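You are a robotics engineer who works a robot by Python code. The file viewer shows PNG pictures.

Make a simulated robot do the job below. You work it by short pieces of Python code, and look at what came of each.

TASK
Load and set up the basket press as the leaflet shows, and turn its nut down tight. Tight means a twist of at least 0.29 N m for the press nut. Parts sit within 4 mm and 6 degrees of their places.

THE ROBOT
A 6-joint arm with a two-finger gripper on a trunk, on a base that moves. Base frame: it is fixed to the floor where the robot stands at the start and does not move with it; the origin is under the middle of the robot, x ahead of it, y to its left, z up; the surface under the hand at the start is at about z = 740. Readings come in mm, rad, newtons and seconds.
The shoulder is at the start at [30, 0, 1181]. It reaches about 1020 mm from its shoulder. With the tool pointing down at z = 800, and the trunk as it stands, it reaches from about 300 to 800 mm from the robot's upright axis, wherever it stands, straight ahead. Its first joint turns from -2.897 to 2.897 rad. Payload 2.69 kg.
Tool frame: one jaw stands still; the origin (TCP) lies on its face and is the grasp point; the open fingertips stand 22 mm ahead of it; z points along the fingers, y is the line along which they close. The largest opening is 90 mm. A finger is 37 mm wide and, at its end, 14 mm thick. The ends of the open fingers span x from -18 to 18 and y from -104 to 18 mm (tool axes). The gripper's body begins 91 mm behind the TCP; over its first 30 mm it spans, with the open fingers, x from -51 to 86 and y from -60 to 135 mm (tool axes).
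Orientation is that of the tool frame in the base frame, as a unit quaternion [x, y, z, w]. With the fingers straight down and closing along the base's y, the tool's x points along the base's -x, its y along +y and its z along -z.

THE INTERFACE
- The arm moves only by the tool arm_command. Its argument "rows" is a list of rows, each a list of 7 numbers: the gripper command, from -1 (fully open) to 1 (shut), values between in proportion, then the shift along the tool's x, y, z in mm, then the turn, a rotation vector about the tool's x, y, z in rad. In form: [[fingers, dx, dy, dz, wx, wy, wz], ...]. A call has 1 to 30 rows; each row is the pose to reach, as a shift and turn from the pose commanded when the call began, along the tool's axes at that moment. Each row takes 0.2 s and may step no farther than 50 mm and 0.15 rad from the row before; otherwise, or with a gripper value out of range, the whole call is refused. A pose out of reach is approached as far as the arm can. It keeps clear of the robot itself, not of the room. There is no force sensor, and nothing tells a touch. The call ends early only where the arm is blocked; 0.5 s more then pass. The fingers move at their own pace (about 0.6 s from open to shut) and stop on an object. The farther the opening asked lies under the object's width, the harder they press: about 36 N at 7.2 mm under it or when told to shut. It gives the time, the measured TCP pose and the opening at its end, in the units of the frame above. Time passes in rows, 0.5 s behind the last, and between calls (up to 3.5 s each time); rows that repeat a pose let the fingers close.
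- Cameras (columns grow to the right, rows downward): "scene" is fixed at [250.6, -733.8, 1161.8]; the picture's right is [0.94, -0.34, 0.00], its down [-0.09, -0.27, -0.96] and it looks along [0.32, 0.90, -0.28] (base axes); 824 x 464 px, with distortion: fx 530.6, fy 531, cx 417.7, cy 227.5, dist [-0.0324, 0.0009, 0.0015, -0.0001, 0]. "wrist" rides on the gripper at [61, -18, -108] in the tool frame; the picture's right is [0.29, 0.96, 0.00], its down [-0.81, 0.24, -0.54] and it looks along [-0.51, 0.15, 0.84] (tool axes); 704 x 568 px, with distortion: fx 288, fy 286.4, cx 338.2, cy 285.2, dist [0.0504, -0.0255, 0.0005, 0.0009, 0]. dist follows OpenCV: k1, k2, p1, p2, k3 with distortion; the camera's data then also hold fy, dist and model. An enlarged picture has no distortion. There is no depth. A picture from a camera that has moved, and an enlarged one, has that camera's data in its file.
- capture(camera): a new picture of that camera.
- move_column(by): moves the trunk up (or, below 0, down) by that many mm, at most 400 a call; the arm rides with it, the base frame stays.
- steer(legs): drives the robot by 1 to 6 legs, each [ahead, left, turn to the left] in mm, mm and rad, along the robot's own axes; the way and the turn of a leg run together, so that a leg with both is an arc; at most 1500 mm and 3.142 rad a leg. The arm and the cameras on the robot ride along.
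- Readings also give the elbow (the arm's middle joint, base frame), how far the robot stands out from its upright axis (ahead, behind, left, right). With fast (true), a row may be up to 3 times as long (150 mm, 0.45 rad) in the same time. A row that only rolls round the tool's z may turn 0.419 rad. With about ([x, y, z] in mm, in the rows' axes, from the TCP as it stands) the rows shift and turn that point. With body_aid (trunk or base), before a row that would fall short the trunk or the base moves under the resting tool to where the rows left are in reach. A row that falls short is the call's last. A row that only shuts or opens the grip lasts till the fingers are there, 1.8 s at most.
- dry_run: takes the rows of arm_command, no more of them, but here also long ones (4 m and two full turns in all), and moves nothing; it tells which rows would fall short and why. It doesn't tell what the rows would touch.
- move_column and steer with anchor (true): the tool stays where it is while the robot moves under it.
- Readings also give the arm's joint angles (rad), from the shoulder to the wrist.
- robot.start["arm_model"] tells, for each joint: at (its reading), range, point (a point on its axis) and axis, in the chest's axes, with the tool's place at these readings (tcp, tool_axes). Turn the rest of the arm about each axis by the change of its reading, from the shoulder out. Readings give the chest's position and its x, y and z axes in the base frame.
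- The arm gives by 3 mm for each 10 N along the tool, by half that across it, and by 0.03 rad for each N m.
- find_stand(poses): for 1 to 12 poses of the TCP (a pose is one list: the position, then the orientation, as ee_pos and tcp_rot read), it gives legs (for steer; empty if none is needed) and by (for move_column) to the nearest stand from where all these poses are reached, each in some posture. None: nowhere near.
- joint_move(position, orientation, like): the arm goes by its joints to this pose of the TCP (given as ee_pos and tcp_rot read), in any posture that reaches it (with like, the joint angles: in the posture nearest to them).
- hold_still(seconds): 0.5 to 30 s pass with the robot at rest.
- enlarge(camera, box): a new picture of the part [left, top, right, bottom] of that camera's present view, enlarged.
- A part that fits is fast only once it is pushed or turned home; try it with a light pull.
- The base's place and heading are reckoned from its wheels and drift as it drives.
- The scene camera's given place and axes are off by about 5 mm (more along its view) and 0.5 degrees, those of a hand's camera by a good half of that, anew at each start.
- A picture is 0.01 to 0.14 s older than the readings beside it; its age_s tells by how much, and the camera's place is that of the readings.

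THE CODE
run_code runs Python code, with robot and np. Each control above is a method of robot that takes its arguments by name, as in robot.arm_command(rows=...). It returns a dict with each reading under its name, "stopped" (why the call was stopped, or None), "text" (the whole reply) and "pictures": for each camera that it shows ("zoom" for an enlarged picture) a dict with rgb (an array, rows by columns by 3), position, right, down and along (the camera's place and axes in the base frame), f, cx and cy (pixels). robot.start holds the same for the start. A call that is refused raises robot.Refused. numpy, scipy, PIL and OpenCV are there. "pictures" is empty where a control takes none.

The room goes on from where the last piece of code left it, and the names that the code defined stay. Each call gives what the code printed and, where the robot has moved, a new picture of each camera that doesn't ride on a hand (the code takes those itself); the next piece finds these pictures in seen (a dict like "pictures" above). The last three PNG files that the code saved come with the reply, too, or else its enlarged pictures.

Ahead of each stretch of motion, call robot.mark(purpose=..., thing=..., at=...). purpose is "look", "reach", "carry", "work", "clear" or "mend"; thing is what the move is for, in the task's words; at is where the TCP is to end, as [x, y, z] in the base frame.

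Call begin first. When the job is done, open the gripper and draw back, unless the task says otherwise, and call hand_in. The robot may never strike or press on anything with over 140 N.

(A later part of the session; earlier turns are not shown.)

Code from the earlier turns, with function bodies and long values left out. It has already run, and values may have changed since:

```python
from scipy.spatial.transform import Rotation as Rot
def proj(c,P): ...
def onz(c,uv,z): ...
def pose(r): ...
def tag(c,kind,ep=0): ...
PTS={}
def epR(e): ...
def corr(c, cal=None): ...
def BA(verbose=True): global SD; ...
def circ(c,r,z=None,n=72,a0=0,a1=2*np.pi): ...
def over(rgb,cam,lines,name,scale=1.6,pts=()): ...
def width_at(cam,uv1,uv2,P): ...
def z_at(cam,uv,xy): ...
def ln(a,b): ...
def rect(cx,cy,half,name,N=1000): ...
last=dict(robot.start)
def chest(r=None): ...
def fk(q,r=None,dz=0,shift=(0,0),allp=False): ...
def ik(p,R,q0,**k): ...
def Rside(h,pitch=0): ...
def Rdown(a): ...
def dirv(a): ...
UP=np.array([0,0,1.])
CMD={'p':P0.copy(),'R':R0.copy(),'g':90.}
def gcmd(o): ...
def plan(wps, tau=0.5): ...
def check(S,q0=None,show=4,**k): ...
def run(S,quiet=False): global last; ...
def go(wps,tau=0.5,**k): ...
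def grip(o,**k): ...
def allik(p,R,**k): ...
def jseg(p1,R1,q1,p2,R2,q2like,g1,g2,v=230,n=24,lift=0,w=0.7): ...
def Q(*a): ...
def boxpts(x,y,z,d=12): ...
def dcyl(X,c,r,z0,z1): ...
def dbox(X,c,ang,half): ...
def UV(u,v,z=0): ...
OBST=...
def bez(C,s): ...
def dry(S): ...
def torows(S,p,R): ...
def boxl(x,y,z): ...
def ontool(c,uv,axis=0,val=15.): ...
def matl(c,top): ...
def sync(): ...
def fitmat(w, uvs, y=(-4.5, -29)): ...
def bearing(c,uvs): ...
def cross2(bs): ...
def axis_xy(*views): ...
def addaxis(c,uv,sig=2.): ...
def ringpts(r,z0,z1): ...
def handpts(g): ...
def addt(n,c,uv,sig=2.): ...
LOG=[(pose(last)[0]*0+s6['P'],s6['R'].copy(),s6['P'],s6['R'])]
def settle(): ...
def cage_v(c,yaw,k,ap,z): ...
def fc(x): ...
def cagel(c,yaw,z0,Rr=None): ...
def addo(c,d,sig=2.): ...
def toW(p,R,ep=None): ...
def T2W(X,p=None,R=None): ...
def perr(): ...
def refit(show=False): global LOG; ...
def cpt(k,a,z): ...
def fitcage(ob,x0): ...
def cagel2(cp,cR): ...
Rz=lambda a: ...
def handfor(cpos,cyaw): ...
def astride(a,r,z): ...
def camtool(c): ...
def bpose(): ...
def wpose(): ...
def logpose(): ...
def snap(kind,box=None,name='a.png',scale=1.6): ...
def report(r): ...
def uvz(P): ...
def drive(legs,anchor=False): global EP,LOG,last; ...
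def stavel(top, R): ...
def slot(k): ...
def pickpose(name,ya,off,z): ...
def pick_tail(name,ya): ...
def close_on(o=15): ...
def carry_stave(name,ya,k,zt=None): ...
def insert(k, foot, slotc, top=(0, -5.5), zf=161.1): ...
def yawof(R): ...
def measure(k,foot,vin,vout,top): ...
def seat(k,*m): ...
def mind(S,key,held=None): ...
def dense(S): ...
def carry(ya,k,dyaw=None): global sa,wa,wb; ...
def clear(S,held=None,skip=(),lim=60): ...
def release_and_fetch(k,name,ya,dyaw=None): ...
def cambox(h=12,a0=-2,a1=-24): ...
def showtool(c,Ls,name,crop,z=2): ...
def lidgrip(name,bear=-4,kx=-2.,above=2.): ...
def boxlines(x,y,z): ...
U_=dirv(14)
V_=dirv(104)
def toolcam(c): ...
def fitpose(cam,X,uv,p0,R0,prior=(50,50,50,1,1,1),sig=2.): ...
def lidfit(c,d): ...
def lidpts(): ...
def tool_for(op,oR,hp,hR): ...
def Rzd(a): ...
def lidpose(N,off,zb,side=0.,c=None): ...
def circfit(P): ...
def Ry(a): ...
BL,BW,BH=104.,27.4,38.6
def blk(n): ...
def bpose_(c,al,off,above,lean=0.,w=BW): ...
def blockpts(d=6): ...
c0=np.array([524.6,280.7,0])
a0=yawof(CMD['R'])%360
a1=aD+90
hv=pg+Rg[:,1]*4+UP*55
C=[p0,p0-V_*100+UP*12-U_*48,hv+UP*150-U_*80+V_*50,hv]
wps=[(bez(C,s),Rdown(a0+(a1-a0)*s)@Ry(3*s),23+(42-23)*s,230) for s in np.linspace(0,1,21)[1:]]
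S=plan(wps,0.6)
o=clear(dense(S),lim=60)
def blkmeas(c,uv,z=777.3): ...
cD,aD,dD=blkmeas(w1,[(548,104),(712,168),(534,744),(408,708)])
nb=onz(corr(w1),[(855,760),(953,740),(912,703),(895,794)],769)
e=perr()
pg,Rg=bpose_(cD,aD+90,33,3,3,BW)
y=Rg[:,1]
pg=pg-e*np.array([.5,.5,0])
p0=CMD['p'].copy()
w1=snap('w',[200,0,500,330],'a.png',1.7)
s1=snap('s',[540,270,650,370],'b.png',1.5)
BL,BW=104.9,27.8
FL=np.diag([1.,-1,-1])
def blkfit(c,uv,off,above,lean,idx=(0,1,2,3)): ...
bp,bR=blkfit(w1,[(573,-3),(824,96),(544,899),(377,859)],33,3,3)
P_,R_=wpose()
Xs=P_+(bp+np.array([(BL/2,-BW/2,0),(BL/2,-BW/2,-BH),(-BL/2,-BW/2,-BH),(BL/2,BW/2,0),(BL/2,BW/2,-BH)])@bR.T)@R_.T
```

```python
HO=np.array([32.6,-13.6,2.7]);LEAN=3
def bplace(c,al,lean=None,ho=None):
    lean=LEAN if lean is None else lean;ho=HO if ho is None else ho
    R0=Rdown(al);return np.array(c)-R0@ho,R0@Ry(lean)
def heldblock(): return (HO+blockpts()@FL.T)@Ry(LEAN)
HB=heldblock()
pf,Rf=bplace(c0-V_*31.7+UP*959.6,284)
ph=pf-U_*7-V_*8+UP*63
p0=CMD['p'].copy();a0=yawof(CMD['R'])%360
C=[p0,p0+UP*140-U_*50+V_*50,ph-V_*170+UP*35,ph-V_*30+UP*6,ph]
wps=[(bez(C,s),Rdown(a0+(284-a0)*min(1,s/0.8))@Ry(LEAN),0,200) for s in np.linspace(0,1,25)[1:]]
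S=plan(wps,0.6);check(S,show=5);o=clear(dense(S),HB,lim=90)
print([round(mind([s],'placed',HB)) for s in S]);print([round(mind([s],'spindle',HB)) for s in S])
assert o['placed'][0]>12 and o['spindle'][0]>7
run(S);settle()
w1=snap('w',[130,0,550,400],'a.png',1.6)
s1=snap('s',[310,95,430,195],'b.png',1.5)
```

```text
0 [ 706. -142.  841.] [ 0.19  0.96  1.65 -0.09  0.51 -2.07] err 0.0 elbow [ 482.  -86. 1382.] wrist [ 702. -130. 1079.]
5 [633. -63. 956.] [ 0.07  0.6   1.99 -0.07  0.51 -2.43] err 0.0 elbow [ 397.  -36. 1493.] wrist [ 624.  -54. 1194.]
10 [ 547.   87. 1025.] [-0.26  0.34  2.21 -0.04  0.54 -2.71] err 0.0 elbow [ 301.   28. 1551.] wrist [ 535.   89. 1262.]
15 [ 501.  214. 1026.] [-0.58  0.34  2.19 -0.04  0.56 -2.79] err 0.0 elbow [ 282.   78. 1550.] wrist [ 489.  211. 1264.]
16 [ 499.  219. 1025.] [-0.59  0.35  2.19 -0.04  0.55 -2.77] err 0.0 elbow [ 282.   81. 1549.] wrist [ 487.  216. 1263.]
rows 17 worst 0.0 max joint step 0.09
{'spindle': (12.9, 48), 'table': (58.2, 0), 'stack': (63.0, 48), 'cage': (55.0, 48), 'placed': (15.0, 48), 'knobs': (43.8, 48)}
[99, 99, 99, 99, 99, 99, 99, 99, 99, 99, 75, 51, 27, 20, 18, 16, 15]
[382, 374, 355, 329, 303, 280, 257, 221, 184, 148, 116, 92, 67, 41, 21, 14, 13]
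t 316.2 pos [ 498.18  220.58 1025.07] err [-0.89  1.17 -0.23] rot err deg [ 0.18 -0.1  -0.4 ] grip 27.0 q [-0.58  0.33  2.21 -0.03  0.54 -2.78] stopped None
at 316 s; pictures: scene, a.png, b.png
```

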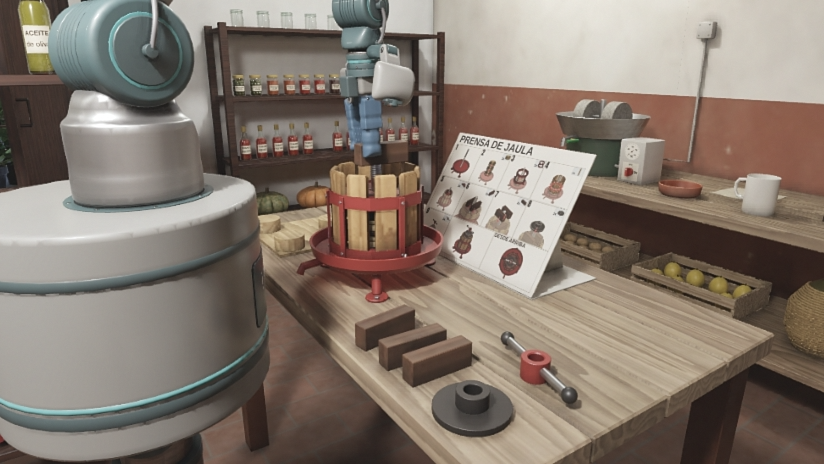

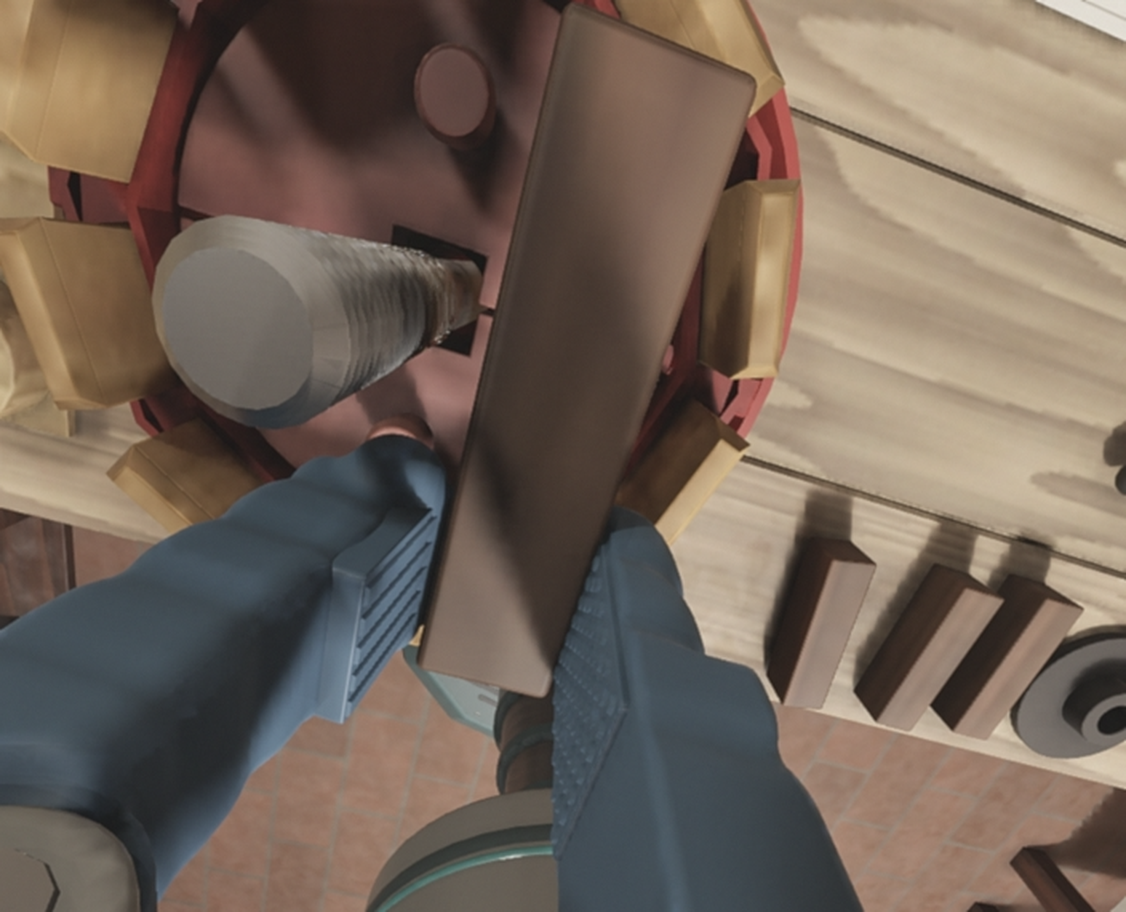

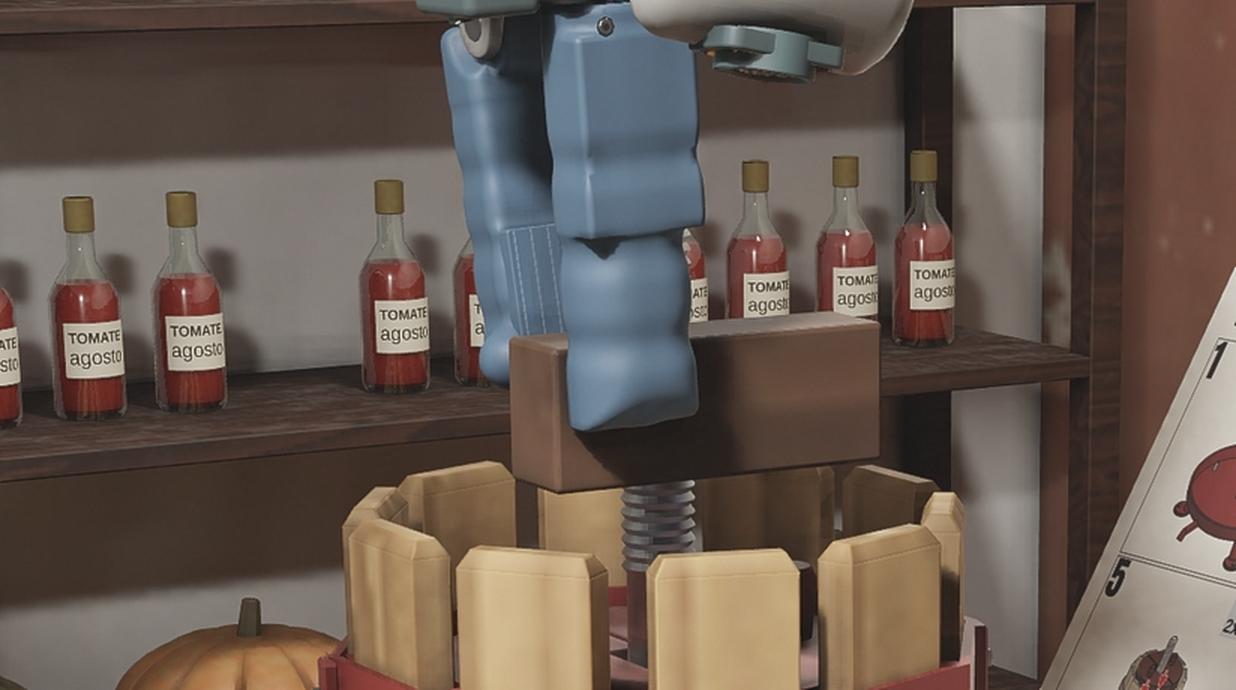

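```python
cc=corr(w1)
c_,r_=circfit(onz(cc,[(161,305),(313,345),(218,248),(258,409),(178,262),(290,284),(186,370),(299,390)],1058.6));print('spindle',c_,r_,perr())
def rel(P,c): return [(round(float((p[:2]-c[:2])@U_[:2]),1),round(float((p[:2]-c[:2])@V_[:2]),1)) for p in P]
print('knob',rel(onz(cc,[(452,90)],943.3),c_),'notch',rel(onz(cc,[(394,225),(489,256),(471,356)],920.9),c_))
bp,bR=blkfit(w1,[(567,1),(758,78),(545,698),(417,667)],32.6,2.7,3)
P_,R_=wpose()
Xs=P_+(bp+np.array([(BL/2,-BW/2,0),(BL/2,-BW/2,-BH),(-BL/2,-BW/2,-BH),(-BL/2,-BW/2,0),(-BL/2,BW/2,0),(-BL/2,BW/2,-BH)])@bR.T)@R_.T
print(proj(corr(s1),Xs).round(0),Xs[:,2])
print('stave corners',rel(onz(cc,[(763,181),(749,376),(722,437),(659,520)],968),c_))
```

```text
spindle [524.38 279.92] 7.942335272523396 [-0.82  1.05 -0.19]
knob [(44.0, 0.7)] notch [(14.2, 13.9), (14.4, -13.0), (-12.4, -13.8)]
res px [[-0.8, -0.7], [0.4, 1.3], [2.9, 0.1], [-1.3, -0.7]] d [ 0.22  0.41 -0.02] [-0.05 -1.7  -0.02]
in upright hand frame [ 32.82 -13.49   2.67]
[[884. 333.]
 [881. 468.]
 [554. 493.]
 [554. 350.]
 [507. 338.]
 [508. 477.]] [1021.06  982.48  985.33 1023.92 1023.97  985.38]
stave corners [(44.1, -69.6), (7.8, -82.8), (-7.3, -82.2), (-32.0, -74.5)]
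at 316 s; pictures: none, as the robot has not moved
```

```python
HO=np.array([32.8,-13.6,2.7]);cs_=np.array([524.8,279.9,0])
pf,Rf=bplace(cs_-V_*31.6+UP*959.6,284.2)
S=plan([(pf+UP*57,Rf,0,40),(pf+UP*12,Rf,0,65),(pf,Rf,0,22)],0.35)
run(S)
w1=snap('w',[60,0,550,400],'a.png',1.6)
s1=snap('s',[310,95,430,195],'b.png',1.5)
```

```text
t 318.3 pos [503.33 229.67 964.47] err [-0.66  1.66  2.17] rot err deg [ 0.03 -0.1  -0.02] grip 27.0 q [-0.58  0.48  2.21 -0.04  0.4  -2.76] stopped None
at 318 s; pictures: scene, a.png, b.png
```

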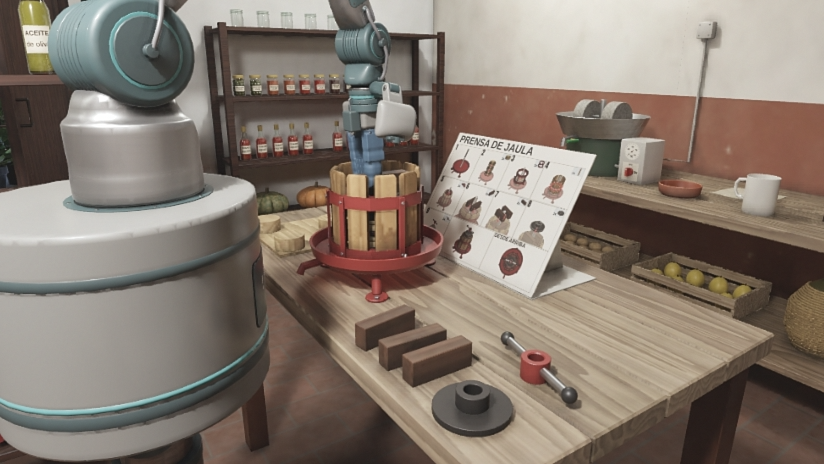

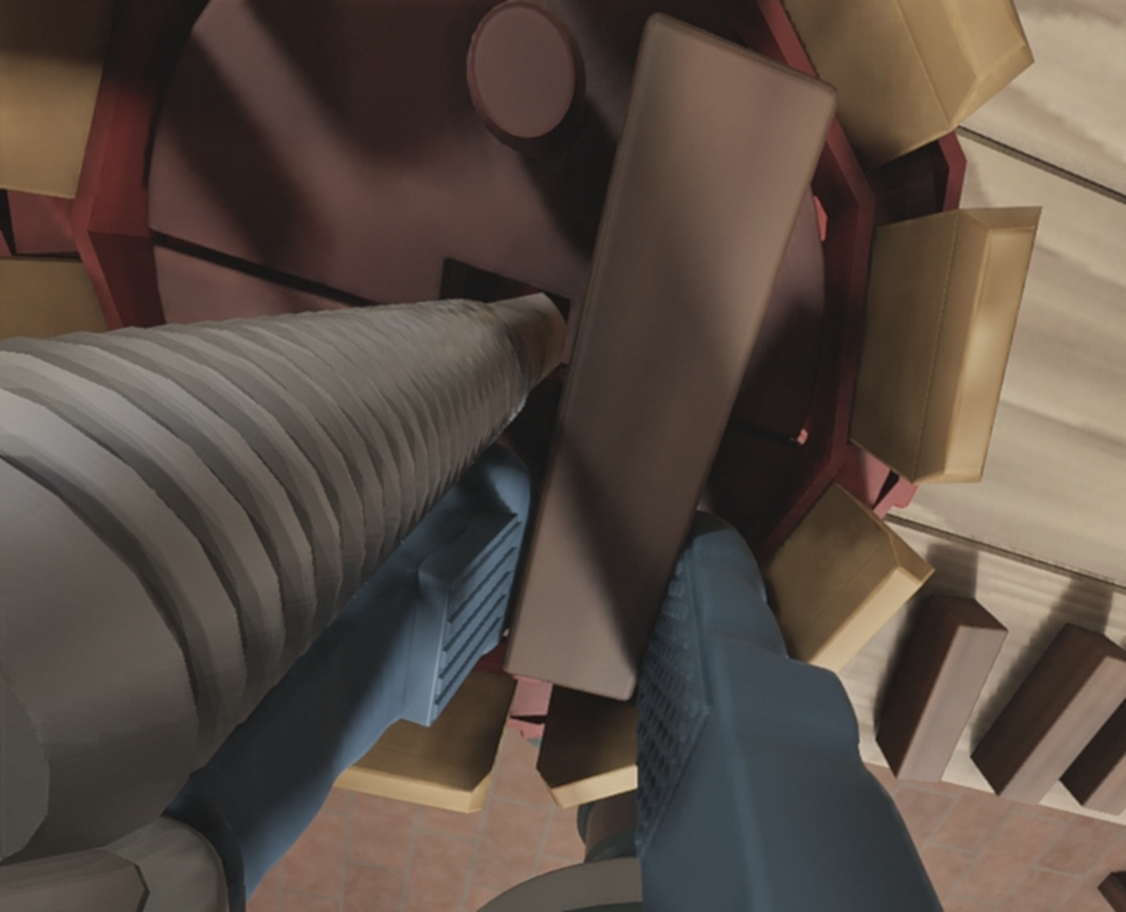

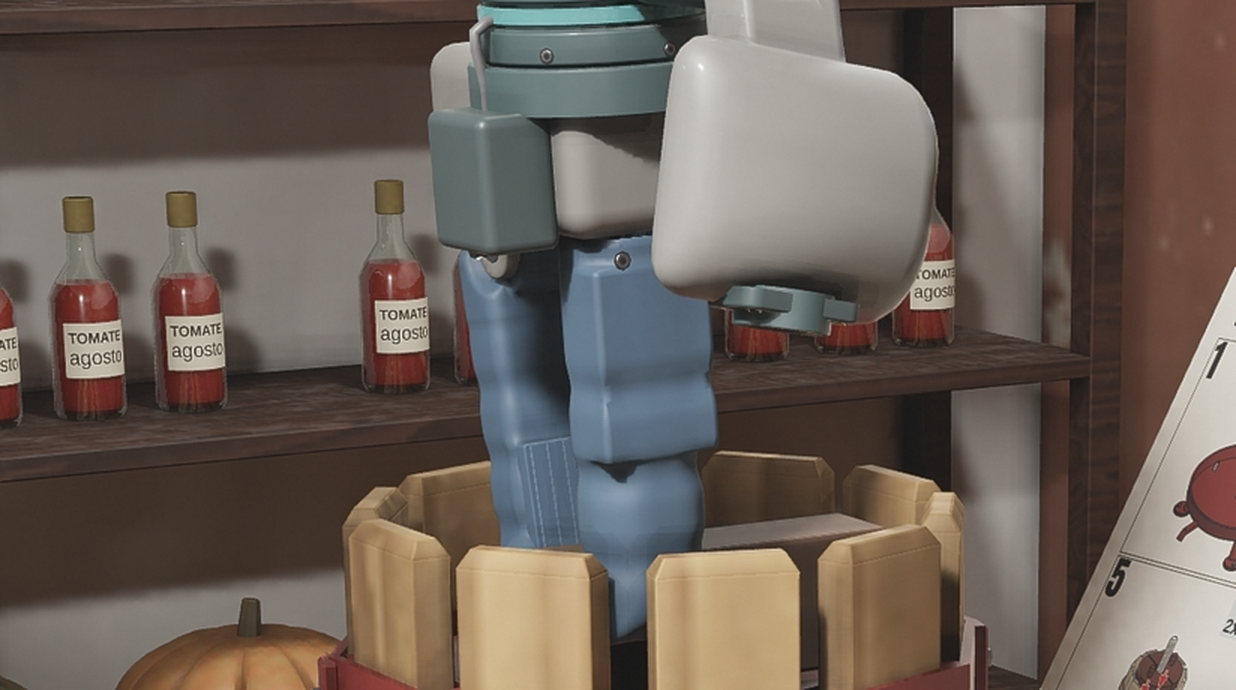

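```python
cc=corr(w1);P_,R_=wpose()
for z in(920.9,922.5):
    N=onz(cc,[(446,258),(571,298)],z);K=onz(cc,[(523,69)],z+22.4);E=onz(cc,[(151,231),(153,245)],z)
    print(z,'notch',rel(N,c0),'knob',rel(K,c0),'split end',rel(E,c0), 'rim',rel(onz(cc,[(824,300),(815,385)],z),c0))
print('block',rel(onz(cc,[(653,10),(839,89),(630,702),(502,671)],P_[2]-3.2),c0),P_)
print('spindle',axis_xy((w1,[(0,339),(400,303)]),(w1,[(200,768),(500,437)])) if False else '')
print(proj(corr(s1),[c0-V_*17.7+U_*52+UP*959.5,c0-V_*45.5+U_*52+UP*959.5,c0-V_*17.7+U_*52+UP*961.5]))
```

```text
920.9 notch [(14.4, 14.5), (14.8, -11.7)] knob [(44.3, 1.3)] split end [(1.9, 71.5), (-0.5, 71.3)] rim [(30.0, -63.2), (13.9, -68.3)]
922.5 notch [(14.5, 14.1), (14.9, -11.8)] knob [(44.0, 1.0)] split end [(2.1, 70.5), (-0.3, 70.3)] rim [(29.9, -62.8), (14.0, -67.8)]
block [(52.1, -17.1), (51.9, -44.1), (-53.9, -44.9), (-54.0, -17.2)] [503.33 229.67 964.47]
spindle 
[[839.92 524.7 ]
 [890.56 539.79]
 [839.89 518.06]]
at 318 s; pictures: none, as the robot has not moved
```

```python
p0=CMD['p'].copy();y=CMD['R'][:,1]
robot.mark(purpose='clear',thing='block',at=[float(x) for x in p0+UP*55])
grip(32)
w2=snap('w',[60,0,550,400],'a.png',1.6)
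go([(p0+y*0.6+UP*5,None,32,25),(p0+y*0.6+UP*34-U_*1,None,32,90),(p0+y*6+UP*52-U_*6,None,32,120)],0.3); settle()
w1=snap('w',[60,0,550,400],'b.png',1.6)
```

```text
t 319.0 pos [504.72 229.55 964.72] err [0.73 1.54 2.42] rot err deg [0.21 0.07 0.22] grip 31.7 q [-0.58  0.48  2.2  -0.04  0.4  -2.78] stopped None
t 321.1 pos [ 499.6   221.03 1013.66] err [-0.03  0.29 -0.64] rot err deg [ 0.04 -0.01 -0.12] grip 31.7 q [-0.57  0.36  2.21 -0.04  0.52 -2.79] stopped None
at 321 s; pictures: scene, a.png, b.png
```

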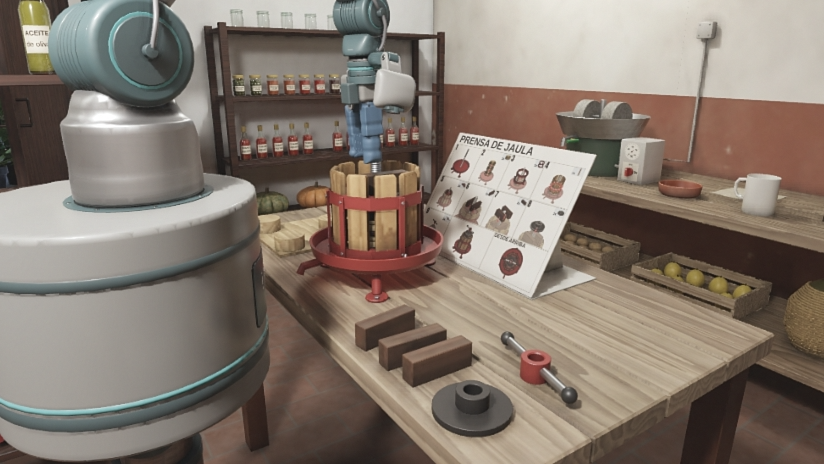

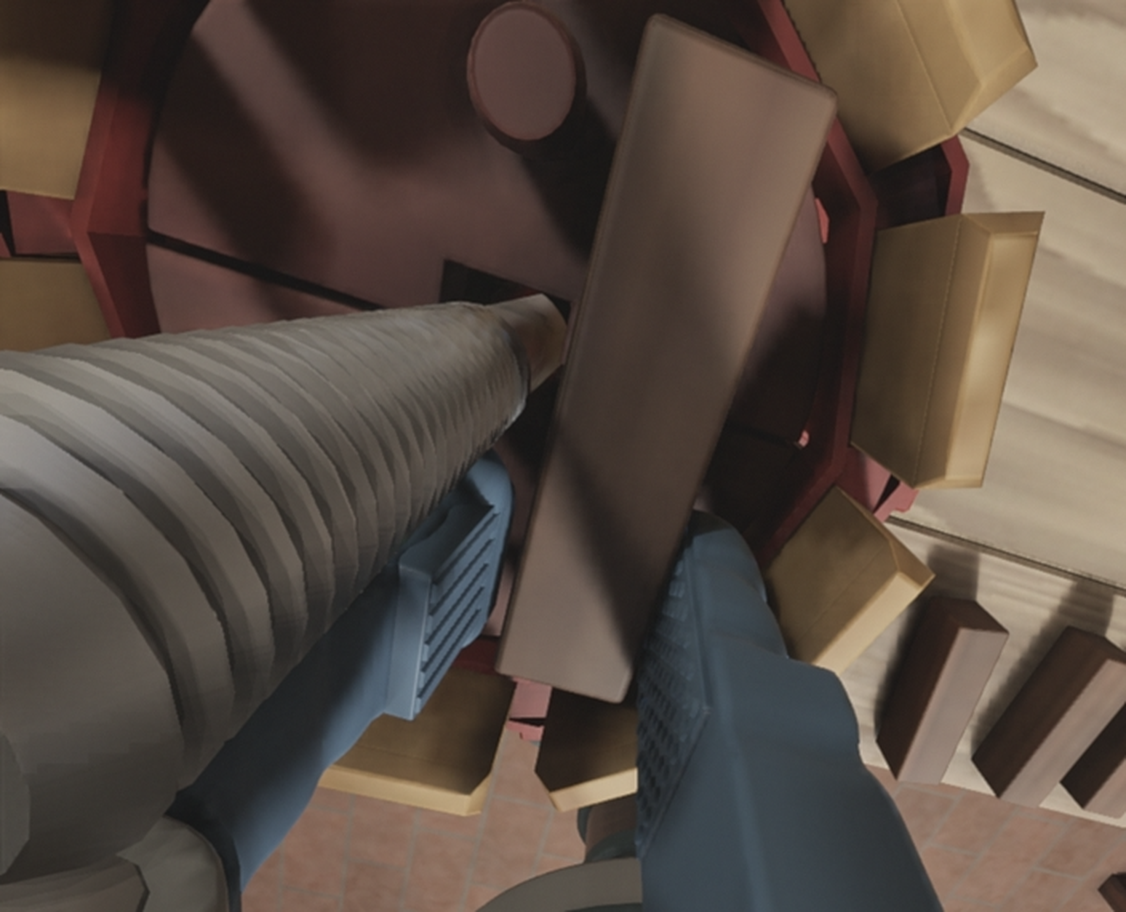

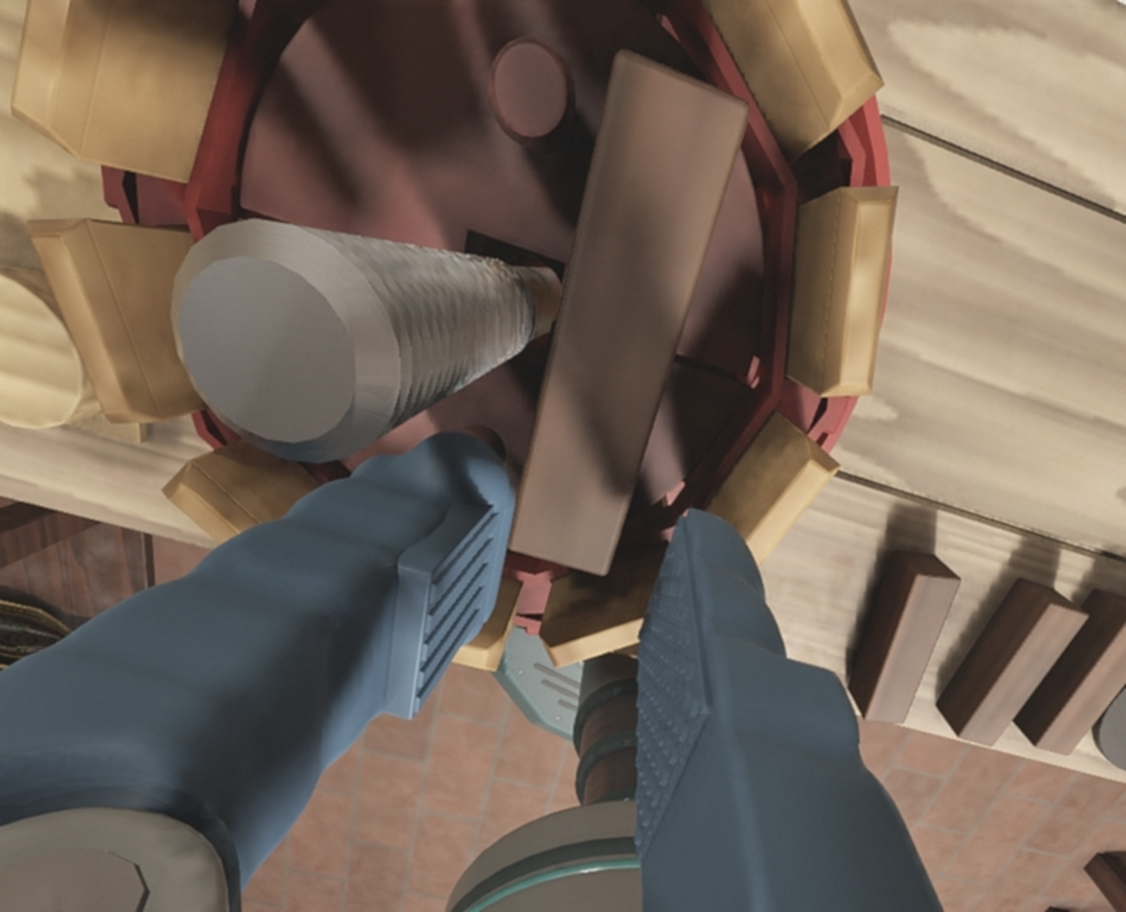

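```python
cc=corr(w1)
c_,r_=circfit(onz(cc,[(181,320),(355,365),(243,257),(293,442),(200,274),(325,294),(208,398),(340,419)],1058.6));print('spindle',c_,r_,perr())
for z in(959.5,961): print('block',z,rel(onz(cc,[(620,47),(749,102),(607,576),(509,549)],z-.5),c_))
print('knob',rel(onz(cc,[(528,88)],944.5),c_),'notch',rel(onz(cc,[(469,230)],922.3),c_))
cA,aA,_=blk('A');pg,Rg=bpose_(cA,aA+90,33,3,3,BW);print(pg,yawof(Rg))
clear([(pg,Rg,36)],lim=60)
for n in 'BC':
    cB,aB,_=blk(n);OBST['blk'+n]=(lambda X,c=cB,a=aB:dbox(X,c-UP*19.3,a,[52.5,14,19.3]))
print(mind([(pg,Rg,38)],'blkB'))
p0=CMD['p'].copy();a0=yawof(CMD['R'])%360;a1=aA+90;hv=pg+Rg[:,1]*4+UP*55
C=[p0,p0-V_*100+UP*10-U_*15,hv+UP*190-V_*50,hv+UP*60-V_*25,hv]
wps=[(bez(C,s),Rdown(a0+(a1-a0)*np.clip((s-.03)/.87,0,1))@Ry(3),32+(40-32)*s,220,0.72) for s in np.linspace(0,1,25)[1:]]
S=plan(wps,0.5);check(S,show=4);clear(dense(S),lim=90);print([round(mind([s],'placed')) for s in S],[round(mind([s],'cage')) for s in S])
```

```text
spindle [524.53 281.03] 7.98697255135356 [-0.04  0.24 -0.57]
block 959.5 [(53.0, -17.8), (52.5, -44.8), (-54.5, -44.3), (-54.4, -16.8)]
block 961 [(52.6, -17.9), (52.2, -44.6), (-53.8, -44.2), (-53.7, -16.9)]
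knob [(44.0, 0.5)] notch [(14.6, 13.3)]
[488.    33.19 780.82] 112.84854210669063
{'tray': (34.2, 0), 'table': (16.0, 0), 'stack': (34.4, 0), 'cage': (1.9, 0), 'placed': (14.4, 0)}
11.169140582113988
0 [ 500.  214. 1015.] [-0.57  0.37  2.2  -0.03  0.52 -2.77] err 0.0 elbow [ 289.   86. 1546.] wrist [ 488.  212. 1252.]
4 [ 503.  149. 1017.] [-0.44  0.32  2.28 -0.07  0.5  -2.4 ] err 0.0 elbow [ 284.   57. 1555.] wrist [ 491.  152. 1255.]
8 [ 502.   89. 1007.] [-0.31  0.32  2.33 -0.1   0.47 -1.95] err 0.0 elbow [ 290.   36. 1556.] wrist [ 494.   98. 1245.]
12 [499.  46. 981.] [-0.2   0.37  2.36 -0.13  0.41 -1.48] err 0.0 elbow [ 314.   23. 1546.] wrist [ 497.   59. 1219.]
16 [495.  25. 940.] [-0.14  0.48  2.37 -0.15  0.32 -0.97] err 0.0 elbow [ 354.   17. 1524.] wrist [ 499.   36. 1177.]
20 [491.  23. 890.] [-0.13  0.62  2.35 -0.13  0.21 -0.44] err 0.0 elbow [ 400.   19. 1490.] wrist [ 501.   31. 1127.]
24 [486.  37. 836.] [-0.16  0.77  2.32 -0.12  0.1  -0.12] err 0.0 elbow [ 442.   34. 1446.] wrist [ 498.   42. 1073.]
rows 25 worst 0.0 max joint step 0.14
{'spindle': (6.2, 2), 'tray': (81.0, 72), 'table': (71.0, 72), 'robot': (42.6, 43), 'stack': (33.6, 72), 'cage': (1.3, 72), 'placed': (12.1, 72), 'knobs': (53.3, 0), 'blkB': (49.3, 72), 'blkC': (83.5, 72)}
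[23, 24, 28, 30, 30, 29, 34, 41, 51, 64, 81, 97, 99, 99, 99, 99, 99, 99, 91, 72, 53, 35, 21, 15, 12] [63, 64, 65, 68, 70, 69, 67, 68, 72, 79, 88, 98, 110, 121, 131, 135, 132, 117, 99, 77, 55, 34, 12, 3, 1]
at 321 s; pictures: none, as the robot has not moved
```

```python
OBST['blkA']=(lambda X,c=cA,a=aA:dbox(X,c-UP*19.3,a,[52.5,14,19.3]))
cC,aC,_=blk('C');pg,Rg=bpose_(cC,aC+90,33,3,3,BW);print(pg,yawof(Rg))
p0=CMD['p'].copy();a0=yawof(CMD['R'])%360;a1=aC+90;hv=pg+Rg[:,1]*2.5+UP*55;hv2=hv+UP*130
C=[p0,p0-V_*110+UP*10-U_*38,hv2+UP*45+V_*90,hv2]
wps=[(bez(C,s),Rdown(a0+(a1-a0)*np.clip((s-.03)/.95,0,1))@Ry(3),32+(40-32)*s,220,0.72) for s in np.linspace(0,1,25)[1:]]
S=plan(wps,0.5);q=check(S,show=4);o=clear(dense(S),lim=90);print([round(mind([s],'spindle')) for s in S])
for dz in(0,-130):
    for P in(hv,pg): print(dz,ik(P,Rg,q,dz=dz))
clear([(pg,Rg,38)],lim=60)
print(ik(c0+UP*1110,Rdown(104),q,dz=-130))
```

```text
[533.5  -94.82 780.85] 103.85519154745381
0 [ 499.  215. 1015.] [-0.57  0.37  2.2  -0.03  0.52 -2.77] err 0.0 elbow [ 289.   86. 1546.] wrist [ 487.  212. 1252.]
4 [ 497.  160. 1017.] [-0.47  0.32  2.28 -0.07  0.5  -2.37] err 0.0 elbow [ 282.   61. 1555.] wrist [ 485.  163. 1255.]
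8 [ 499.  105. 1016.] [-0.35  0.3   2.32 -0.1   0.5  -1.93] err 0.0 elbow [ 282.   40. 1558.] wrist [ 490.  114. 1254.]
12 [ 504.   53. 1010.] [-0.21  0.31  2.33 -0.11  0.5  -1.52] err 0.0 elbow [ 291.   20. 1557.] wrist [ 501.   65. 1248.]
16 [ 512.    2. 1001.] [-0.08  0.34  2.31 -0.1   0.5  -1.12] err 0.0 elbow [ 307.   -1. 1551.] wrist [ 516.   14. 1238.]
20 [522. -45. 986.] [ 0.05  0.4   2.28 -0.08  0.5  -0.74] err 0.0 elbow [ 328.  -25. 1541.] wrist [ 531.  -37. 1224.]
24 [532. -89. 968.] [ 0.17  0.47  2.22 -0.05  0.49 -0.4 ] err 0.0 elbow [ 350.  -51. 1526.] wrist [ 544.  -85. 1205.]
25 [533. -92. 966.] [ 0.18  0.48  2.22 -0.04  0.49 -0.39] err 0.0 elbow [ 352.  -53. 1525.] wrist [ 545.  -89. 1204.]
rows 26 worst 0.0 max joint step 0.12
{'spindle': (6.9, 2), 'robot': (69.2, 34), 'stack': (71.3, 0), 'cage': (62.9, 0), 'placed': (22.9, 0), 'knobs': (53.2, 0)}
[9, 9, 16, 29, 43, 55, 67, 83, 101, 121, 141, 154, 164, 176, 190, 201, 208, 206, 198, 190, 186, 185, 189, 200, 210, 215]
0 (array([ 0.18,  0.8 ,  0.  ,  2.18, -0.1 ,  0.21, -0.33]), np.float64(2.015999162634047e-12))
0 (array([ 0.18,  0.94,  0.  ,  2.12, -0.17,  0.12, -0.26]), np.float64(2.6670340808960466e-13))
-130 (array([ 0.18,  0.48,  0.  ,  2.22, -0.04,  0.49, -0.39]), np.float64(1.2128364933481928e-13))
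-130 (array([ 0.18,  0.61,  0.  ,  2.21, -0.06,  0.36, -0.37]), np.float64(1.3826172464885955e-13))
{'table': (16.0, 0), 'blkB': (1.9, 0), 'blkC': (-0.1, 0)}
(array([-0.65,  0.21,  0.  ,  1.71,  0.  ,  1.22,  0.4 ]), np.float64(2.3634357062321045e-13))
at 321 s; pictures: none, as the robot has not moved
```

```python
wps=[(bez(C,s),Rdown(a0+(a1-a0)*np.clip((s-.07)/.91,0,1))@Ry(3),32+(40-32)*s,220,0.72) for s in np.linspace(0,1,25)[1:]]
S=plan(wps,0.5);o=clear(dense(S),lim=30);assert o['spindle'][0]>7.5
robot.mark(purpose='reach',thing='block',at=[float(x) for x in pg])
run(S);settle()
def column(by):
    global last,LOG
    r=robot.move_column(by=by);last=r;print(r['text'])
    p,R=wpose();d=p-(CMD['p']+UP*by);print('column diff',d,np.degrees(Rot.from_matrix(R@CMD['R'].T).as_rotvec()))
    CMD['p']=p.copy();CMD['R']=R.copy();LOG=[];logpose()
column(-130)
w1=snap('w',[130,0,550,400],'a.png',1.6)
print({n+str(i):proj(corr(w1),PTS[n+str(i)])[0].round(0).tolist() for n in 'ABC' for i in(1,2,3,4)})
```

```text
{'spindle': (10.3, 0), 'placed': (23.0, 0)}
t 327.4 pos [531.99 -92.5  966.29] err [-0.91 -0.11  0.44] rot err deg [0.36 0.06 0.01] grip 39.1 q [ 0.2   0.46  2.23 -0.04  0.49 -0.41] stopped None
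time: 329.5
ee_pos: [527.5, -99.5, 836.0]
tcp_rot: [-0.118, 0.993, 0.0, -0.026]
grip_width: 39.1
joint angles: [0.199, 0.461, 0.0, 2.232, -0.035, 0.496, -0.412]
elbow: [344.9, -55.4, 1396.9]
trunk travel left (down, up): [-120.0, 420.0]
robot x, y, heading: [104.6, -11.9, -0.008]
stands out: [493.0, 270.0, 270.0, 270.0]
chest position: [107.0, -15.0, 1050.5]
chest axes: [[1.0, -0.0061, -0.0026], [0.0061, 1.0, 0.0004], [0.0026, -0.0005, 1.0]]
column diff [-0.49  0.48  0.33] [0.34 0.05 0.07]
{'A1': [1184.0, 272.0], 'A2': [1071.0, 253.0], 'A3': [899.0, 648.0], 'A4': [981.0, 657.0], 'B1': [917.0, 190.0], 'B2': [806.0, 146.0], 'B3': [628.0, 579.0], 'B4': [713.0, 604.0], 'C1': [667.0, 141.0], 'C2': [543.0, 96.0], 'C3': [441.0, 556.0], 'C4': [533.0, 580.0]}
at 330 s; pictures: scene, a.png
```

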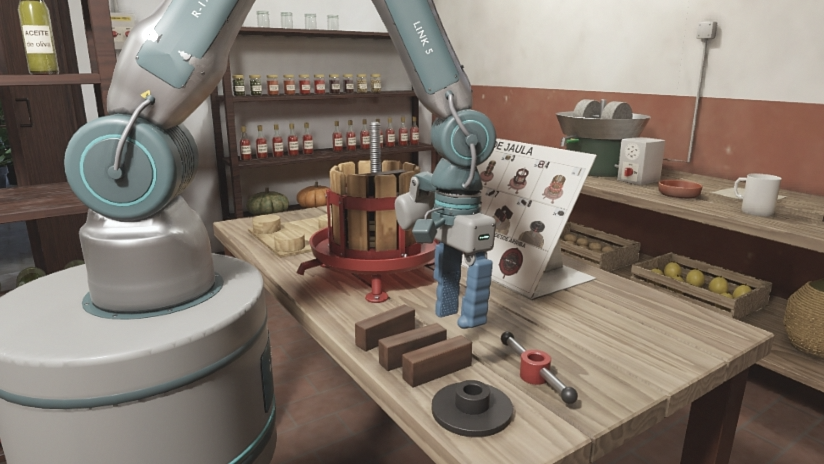

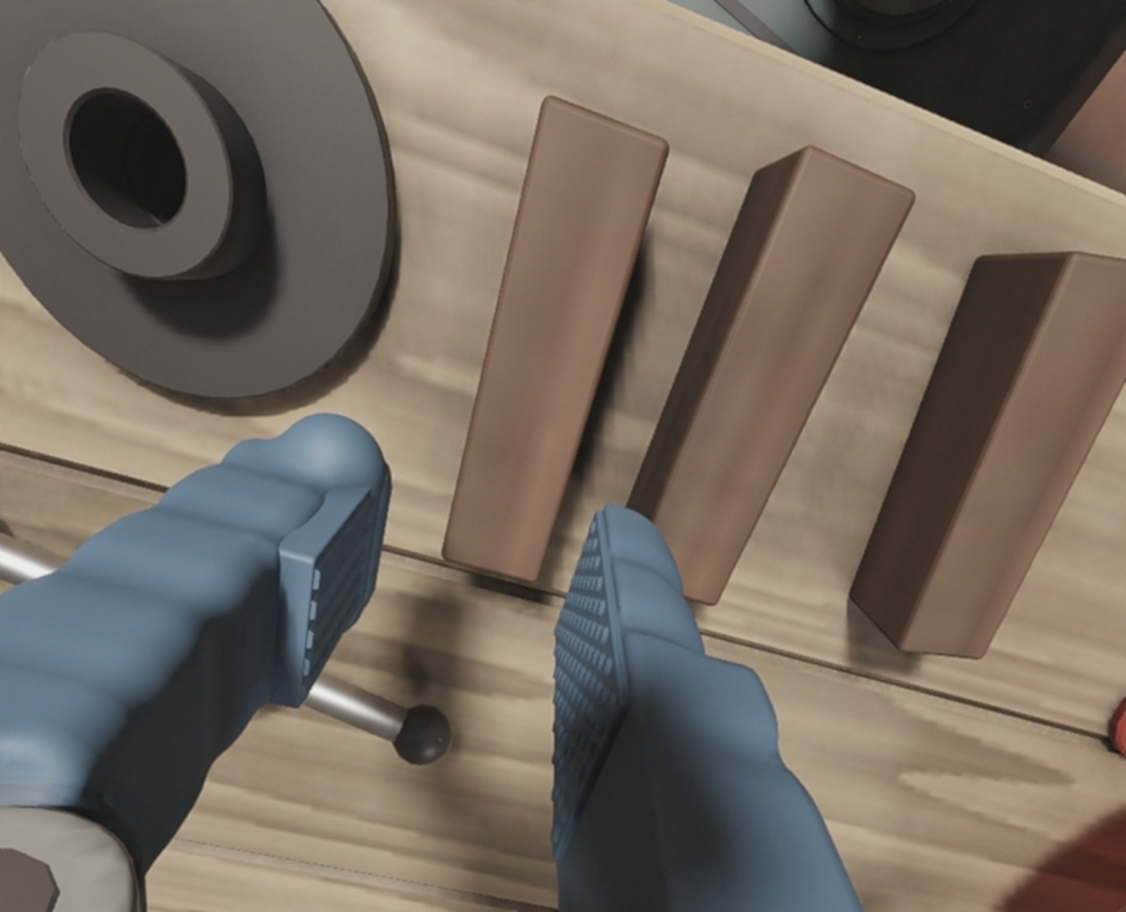

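```python
cC,aC,dC=blkmeas(w1,[(544,94),(671,142),(535,584),(440,558)])
cc=corr(w1)
print('hub',circfit(onz(cc,[(19,125),(232,190),(92,31),(160,277),(40,52),(190,80),(55,220),(213,252)],770.3)),'bore',circfit(onz(cc,[(64,140),(187,180),(110,88),(143,228),(78,100),(168,118),(82,195),(175,213)],770.3)))
print('disc',circfit(onz(cc,[(317,3),(375,120),(388,210),(355,325),(250,396),(130,372),(0,253)],748)))
print('B',onz(cc,[(808,144),(917,194),(715,606)],777.3))
pg,Rg=bpose_(cC,aC+90,33,3,3,BW);y=Rg[:,1]
go([(pg+y*2.2+UP*22,Rg,39,120),(pg+y*1.8,Rg,38,60),(pg+y*0.1,Rg,34,12)],0.3)
grip(0)
robot.mark(purpose='carry',thing='block',at=[float(x) for x in bplace(c0+V_*31.7+UP*961,104)[0]])
p0=CMD['p'].copy()
go([(p0+UP*10,None,0,50),(p0+UP*62,None,0,130)],0.3); settle()
w1=snap('w',[130,0,550,400],'a.png',1.6)
s1=snap('s',[390,270,490,370],'b.png',1.5)
```

```text
block [ 505.04 -115.73  777.3 ] 13.862277443073527 [104.77  27.45]
hub (array([ 512.95, -214.09]), np.float64(21.816925772476225)) bore (array([ 512.71, -214.48]), np.float64(12.602176289503001))
disc (array([ 513.22, -214.77]), np.float64(51.74370193107113))
B [[436.28 -89.94 777.3 ]
 [430.76 -63.63 777.3 ]
 [532.61 -41.22 777.3 ]]
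t 331.8 pos [534.96 -95.53 781.  ] err [ 1.23 -1.29  0.2 ] rot err deg [-0.22 -0.18  0.01] grip 34.1 q [ 0.2   0.6   2.23 -0.08  0.36 -0.37] stopped None
t 332.4 pos [534.75 -95.59 781.08] err [ 1.02 -1.36  0.28] rot err deg [-0.2  -0.15  0.01] grip 26.9 q [ 0.2   0.6   2.23 -0.07  0.36 -0.37] stopped None
t 333.8 pos [534.04 -94.44 843.19] err [ 0.31 -0.21  0.39] rot err deg [-0.23 -0.17  0.07] grip 26.9 q [ 0.2   0.45  2.23 -0.05  0.51 -0.39] stopped None
at 334 s; pictures: scene, a.png, b.png
```

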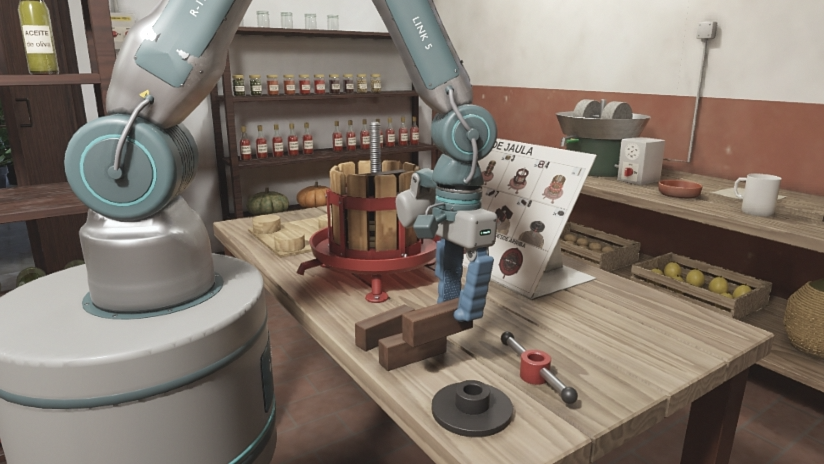

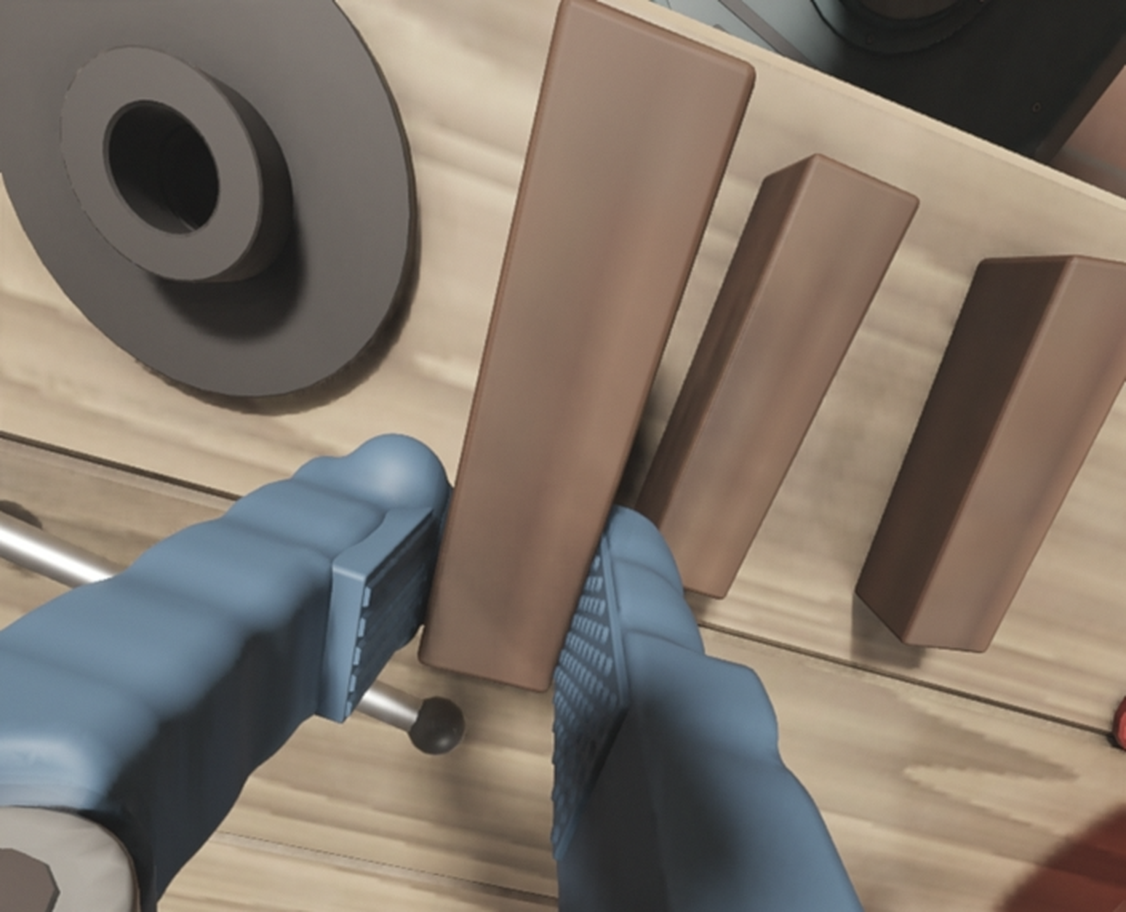

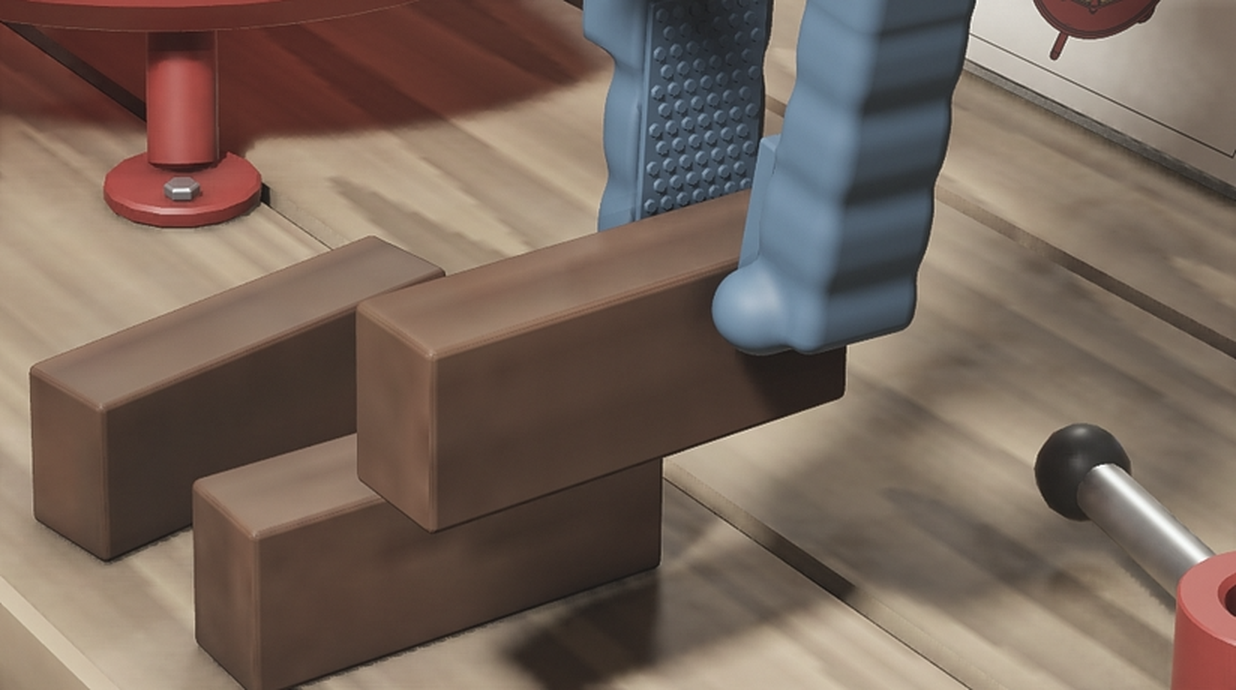

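```python
def blkfit(c,uv,off,above,lean,idx=(0,1,2,3)):
    X=np.array([(BL/2,BW/2,-.5),(BL/2,-BW/2,-.5),(-BL/2,-BW/2,-.5),(-BL/2,BW/2,-.5)])[list(idx)]
    Rl=Ry(lean).T
    p,R=fitpose(toolcam(c),X,uv,Rl@np.array([off,-BW/2,above]),Rl@FL,prior=(10,3,.5,.003,.003,.05))
    print('in upright hand frame',Ry(lean)@p);return Ry(lean)@p
blkfit(w1,[(567,1),(758,78),(545,698),(417,667)],32.8,2.7,3)
h=blkfit(w1,[(757,66),(546,693),(418,663)],33,3,3,idx=(1,2,3))
HO=np.array([h[0],-13.6,3.1]);HB=heldblock()
for k in('blkC',): OBST.pop(k)
OBST['b1']=lambda X:dbox(X,c0-V_*30.9+UP*941.7,14,[52.5,14,19.3])
pf,Rf=bplace(c0+V_*31.7+UP*961,104)
ph=pf+U_*7+V_*8+UP*61
p0=CMD['p'].copy()
C=[p0,p0+UP*200+V_*40,ph-V_*190+UP*200+U_*10,ph+V_*25+UP*170+U_*10,ph+V_*4+UP*60+U_*3,ph]
wps=[(bez(C,s),Rf,0,210) for s in np.linspace(0,1,31)[1:]]
S=plan(wps,0.5);check(S,show=3);o=clear(dense(S),HB,lim=90)
print([round(mind([s],'placed',HB)) for s in S]);print([round(mind([s],'spindle',HB)) for s in S])
```

```text
res px [[-2.7, -0.5], [1.4, 2.3], [2.2, -1.1], [-0.7, -1.4]] d [-0.54  0.34 -0.32] [-0.   -0.04 -0.1 ]
in upright hand frame [ 32.24 -13.56   2.4 ]
res px [[-0.4, 0.8], [2.5, -0.7], [-1.0, -1.3]] d [ 0.33 -0.17 -0.57] [-0.   -0.01 -0.61]
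in upright hand frame [ 33.3  -14.07   2.41]
0 [534. -92. 850.] [ 0.17  0.44  2.22 -0.05  0.53 -0.38] err 0.0 elbow [ 340.  -52. 1401.] wrist [ 546.  -89. 1088.]
3 [537. -56. 941.] [ 0.09  0.25  2.17 -0.03  0.77 -0.32] err 0.0 elbow [ 273.  -28. 1434.] wrist [ 549.  -54. 1179.]
6 [ 548.   13. 1035.] [-0.08  0.13  2.03 -0.01  1.03 -0.16] err 0.0 elbow [ 228.   -9. 1448.] wrist [ 560.   16. 1273.]
9 [ 559.  105. 1106.] [-0.28  0.13  1.83  0.    1.24  0.03] err 0.0 elbow [ 223.    9. 1448.] wrist [ 571.  108. 1344.]
12 [ 565.  214. 1144.] [-0.49  0.22  1.61  0.01  1.37  0.24] err 0.0 elbow [ 247.   43. 1438.] wrist [ 577.  217. 1382.]
15 [ 558.  317. 1118.] [-0.66  0.36  1.48  0.02  1.35  0.41] err 0.0 elbow [ 276.   93. 1417.] wrist [ 570.  320. 1355.]
18 [ 551.  343. 1032.] [-0.71  0.44  1.6   0.02  1.15  0.45] err 0.0 elbow [ 294.  118. 1402.] wrist [ 563.  346. 1270.]
19 [ 551.  342. 1025.] [-0.71  0.44  1.61  0.02  1.14  0.44] err 0.0 elbow [ 295.  119. 1400.] wrist [ 563.  345. 1263.]
rows 20 worst 0.0 max joint step 0.09
{'spindle': (1.3, 47), 'table': (66.6, 0), 'stack': (62.4, 57), 'cage': (54.4, 57), 'placed': (14.4, 57), 'knobs': (43.4, 57), 'blkB': (37.6, 0), 'b1': (48.2, 57)}
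[99, 99, 99, 99, 99, 99, 99, 99, 99, 99, 99, 99, 99, 99, 99, 99, 77, 44, 21, 14]
[214, 207, 195, 179, 160, 140, 126, 119, 121, 130, 125, 102, 77, 53, 37, 18, 7, 15, 15, 15]
at 334 s; pictures: none, as the robot has not moved
```

```python
HO=np.array([33.3,-13.9,2.7]);HB=heldblock()
pf,Rf=bplace(c0+V_*31.7+UP*961,104)
ph=pf+U_*7+V_*8+UP*61
A_=ph+UP*104-V_*75+U_*4
C=[p0,p0+UP*170+V_*30,A_-V_*170,A_]
wps=[(bez(C,s),Rf,0,220) for s in np.linspace(0,1,17)[1:]]
C=[A_,A_+V_*60,ph+UP*100+V_*5+U_*2,ph+UP*45+V_*2,ph]
wps+=[(bez(C,s),Rf,0,150) for s in np.linspace(0,1,11)[1:]]
S=plan(wps,0.45);check(S,show=0);o=clear(dense(S),HB,lim=90)
print([round(mind([s],'spindle',HB)) for s in S])
assert o['spindle'][0]>11
run(S);settle()
w1=snap('w',[60,0,550,400],'a.png',1.6)
s1=snap('s',[310,95,430,195],'b.png',1.5)
```

```text
rows 20 worst 0.0 max joint step 0.1
{'spindle': (6.9, 45), 'table': (69.3, 0), 'stack': (62.4, 57), 'cage': (54.4, 57), 'placed': (14.4, 57), 'knobs': (43.4, 57), 'blkB': (39.8, 0), 'b1': (48.2, 57)}
[214, 206, 193, 174, 153, 134, 119, 112, 115, 122, 93, 66, 36, 27, 21, 7, 14, 16, 15, 15]
Traceback (most recent call last):
  File "code135", line 11, in <module>
    assert o['spindle'][0]>11
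           ^^^^^^^^^^^^^^^^^^
AssertionError
at 334 s; pictures: none, as the robot has not moved
```

```python
A_=ph+UP*114-V_*75+U_*4
C=[p0,p0+UP*175+V_*30,A_-V_*170,A_]
wps=[(bez(C,s),Rf,0,220) for s in np.linspace(0,1,17)[1:]]
C=[A_,A_+V_*75,ph+UP*112+V_*10+U_*2,ph+UP*45+V_*3,ph]
wps+=[(bez(C,s),Rf,0,150) for s in np.linspace(0,1,11)[1:]]
S=plan(wps,0.45);check(S,show=0);o=clear(dense(S),HB,lim=50)
print([round(mind([s],'spindle',HB)) for s in S])
assert o['spindle'][0]>11
run(S);settle()
w1=snap('w',[60,0,550,400],'a.png',1.6)
s1=snap('s',[310,95,430,195],'b.png',1.5)
```

```text
rows 21 worst 0.0 max joint step 0.1
{'spindle': (14.6, 60), 'placed': (14.4, 60), 'knobs': (43.4, 60), 'blkB': (39.4, 0), 'b1': (48.2, 60)}
[214, 206, 194, 176, 155, 137, 124, 118, 121, 132, 103, 79, 50, 38, 35, 25, 15, 18, 17, 15, 15]
t 339.2 pos [ 552.47  343.25 1023.54] err [ 1.74  0.8  -1.16] rot err deg [-0.2   0.14 -0.15] grip 26.9 q [-0.69  0.43  1.63  0.02  1.13  0.44] stopped None
at 339 s; pictures: scene, a.png, b.png
```

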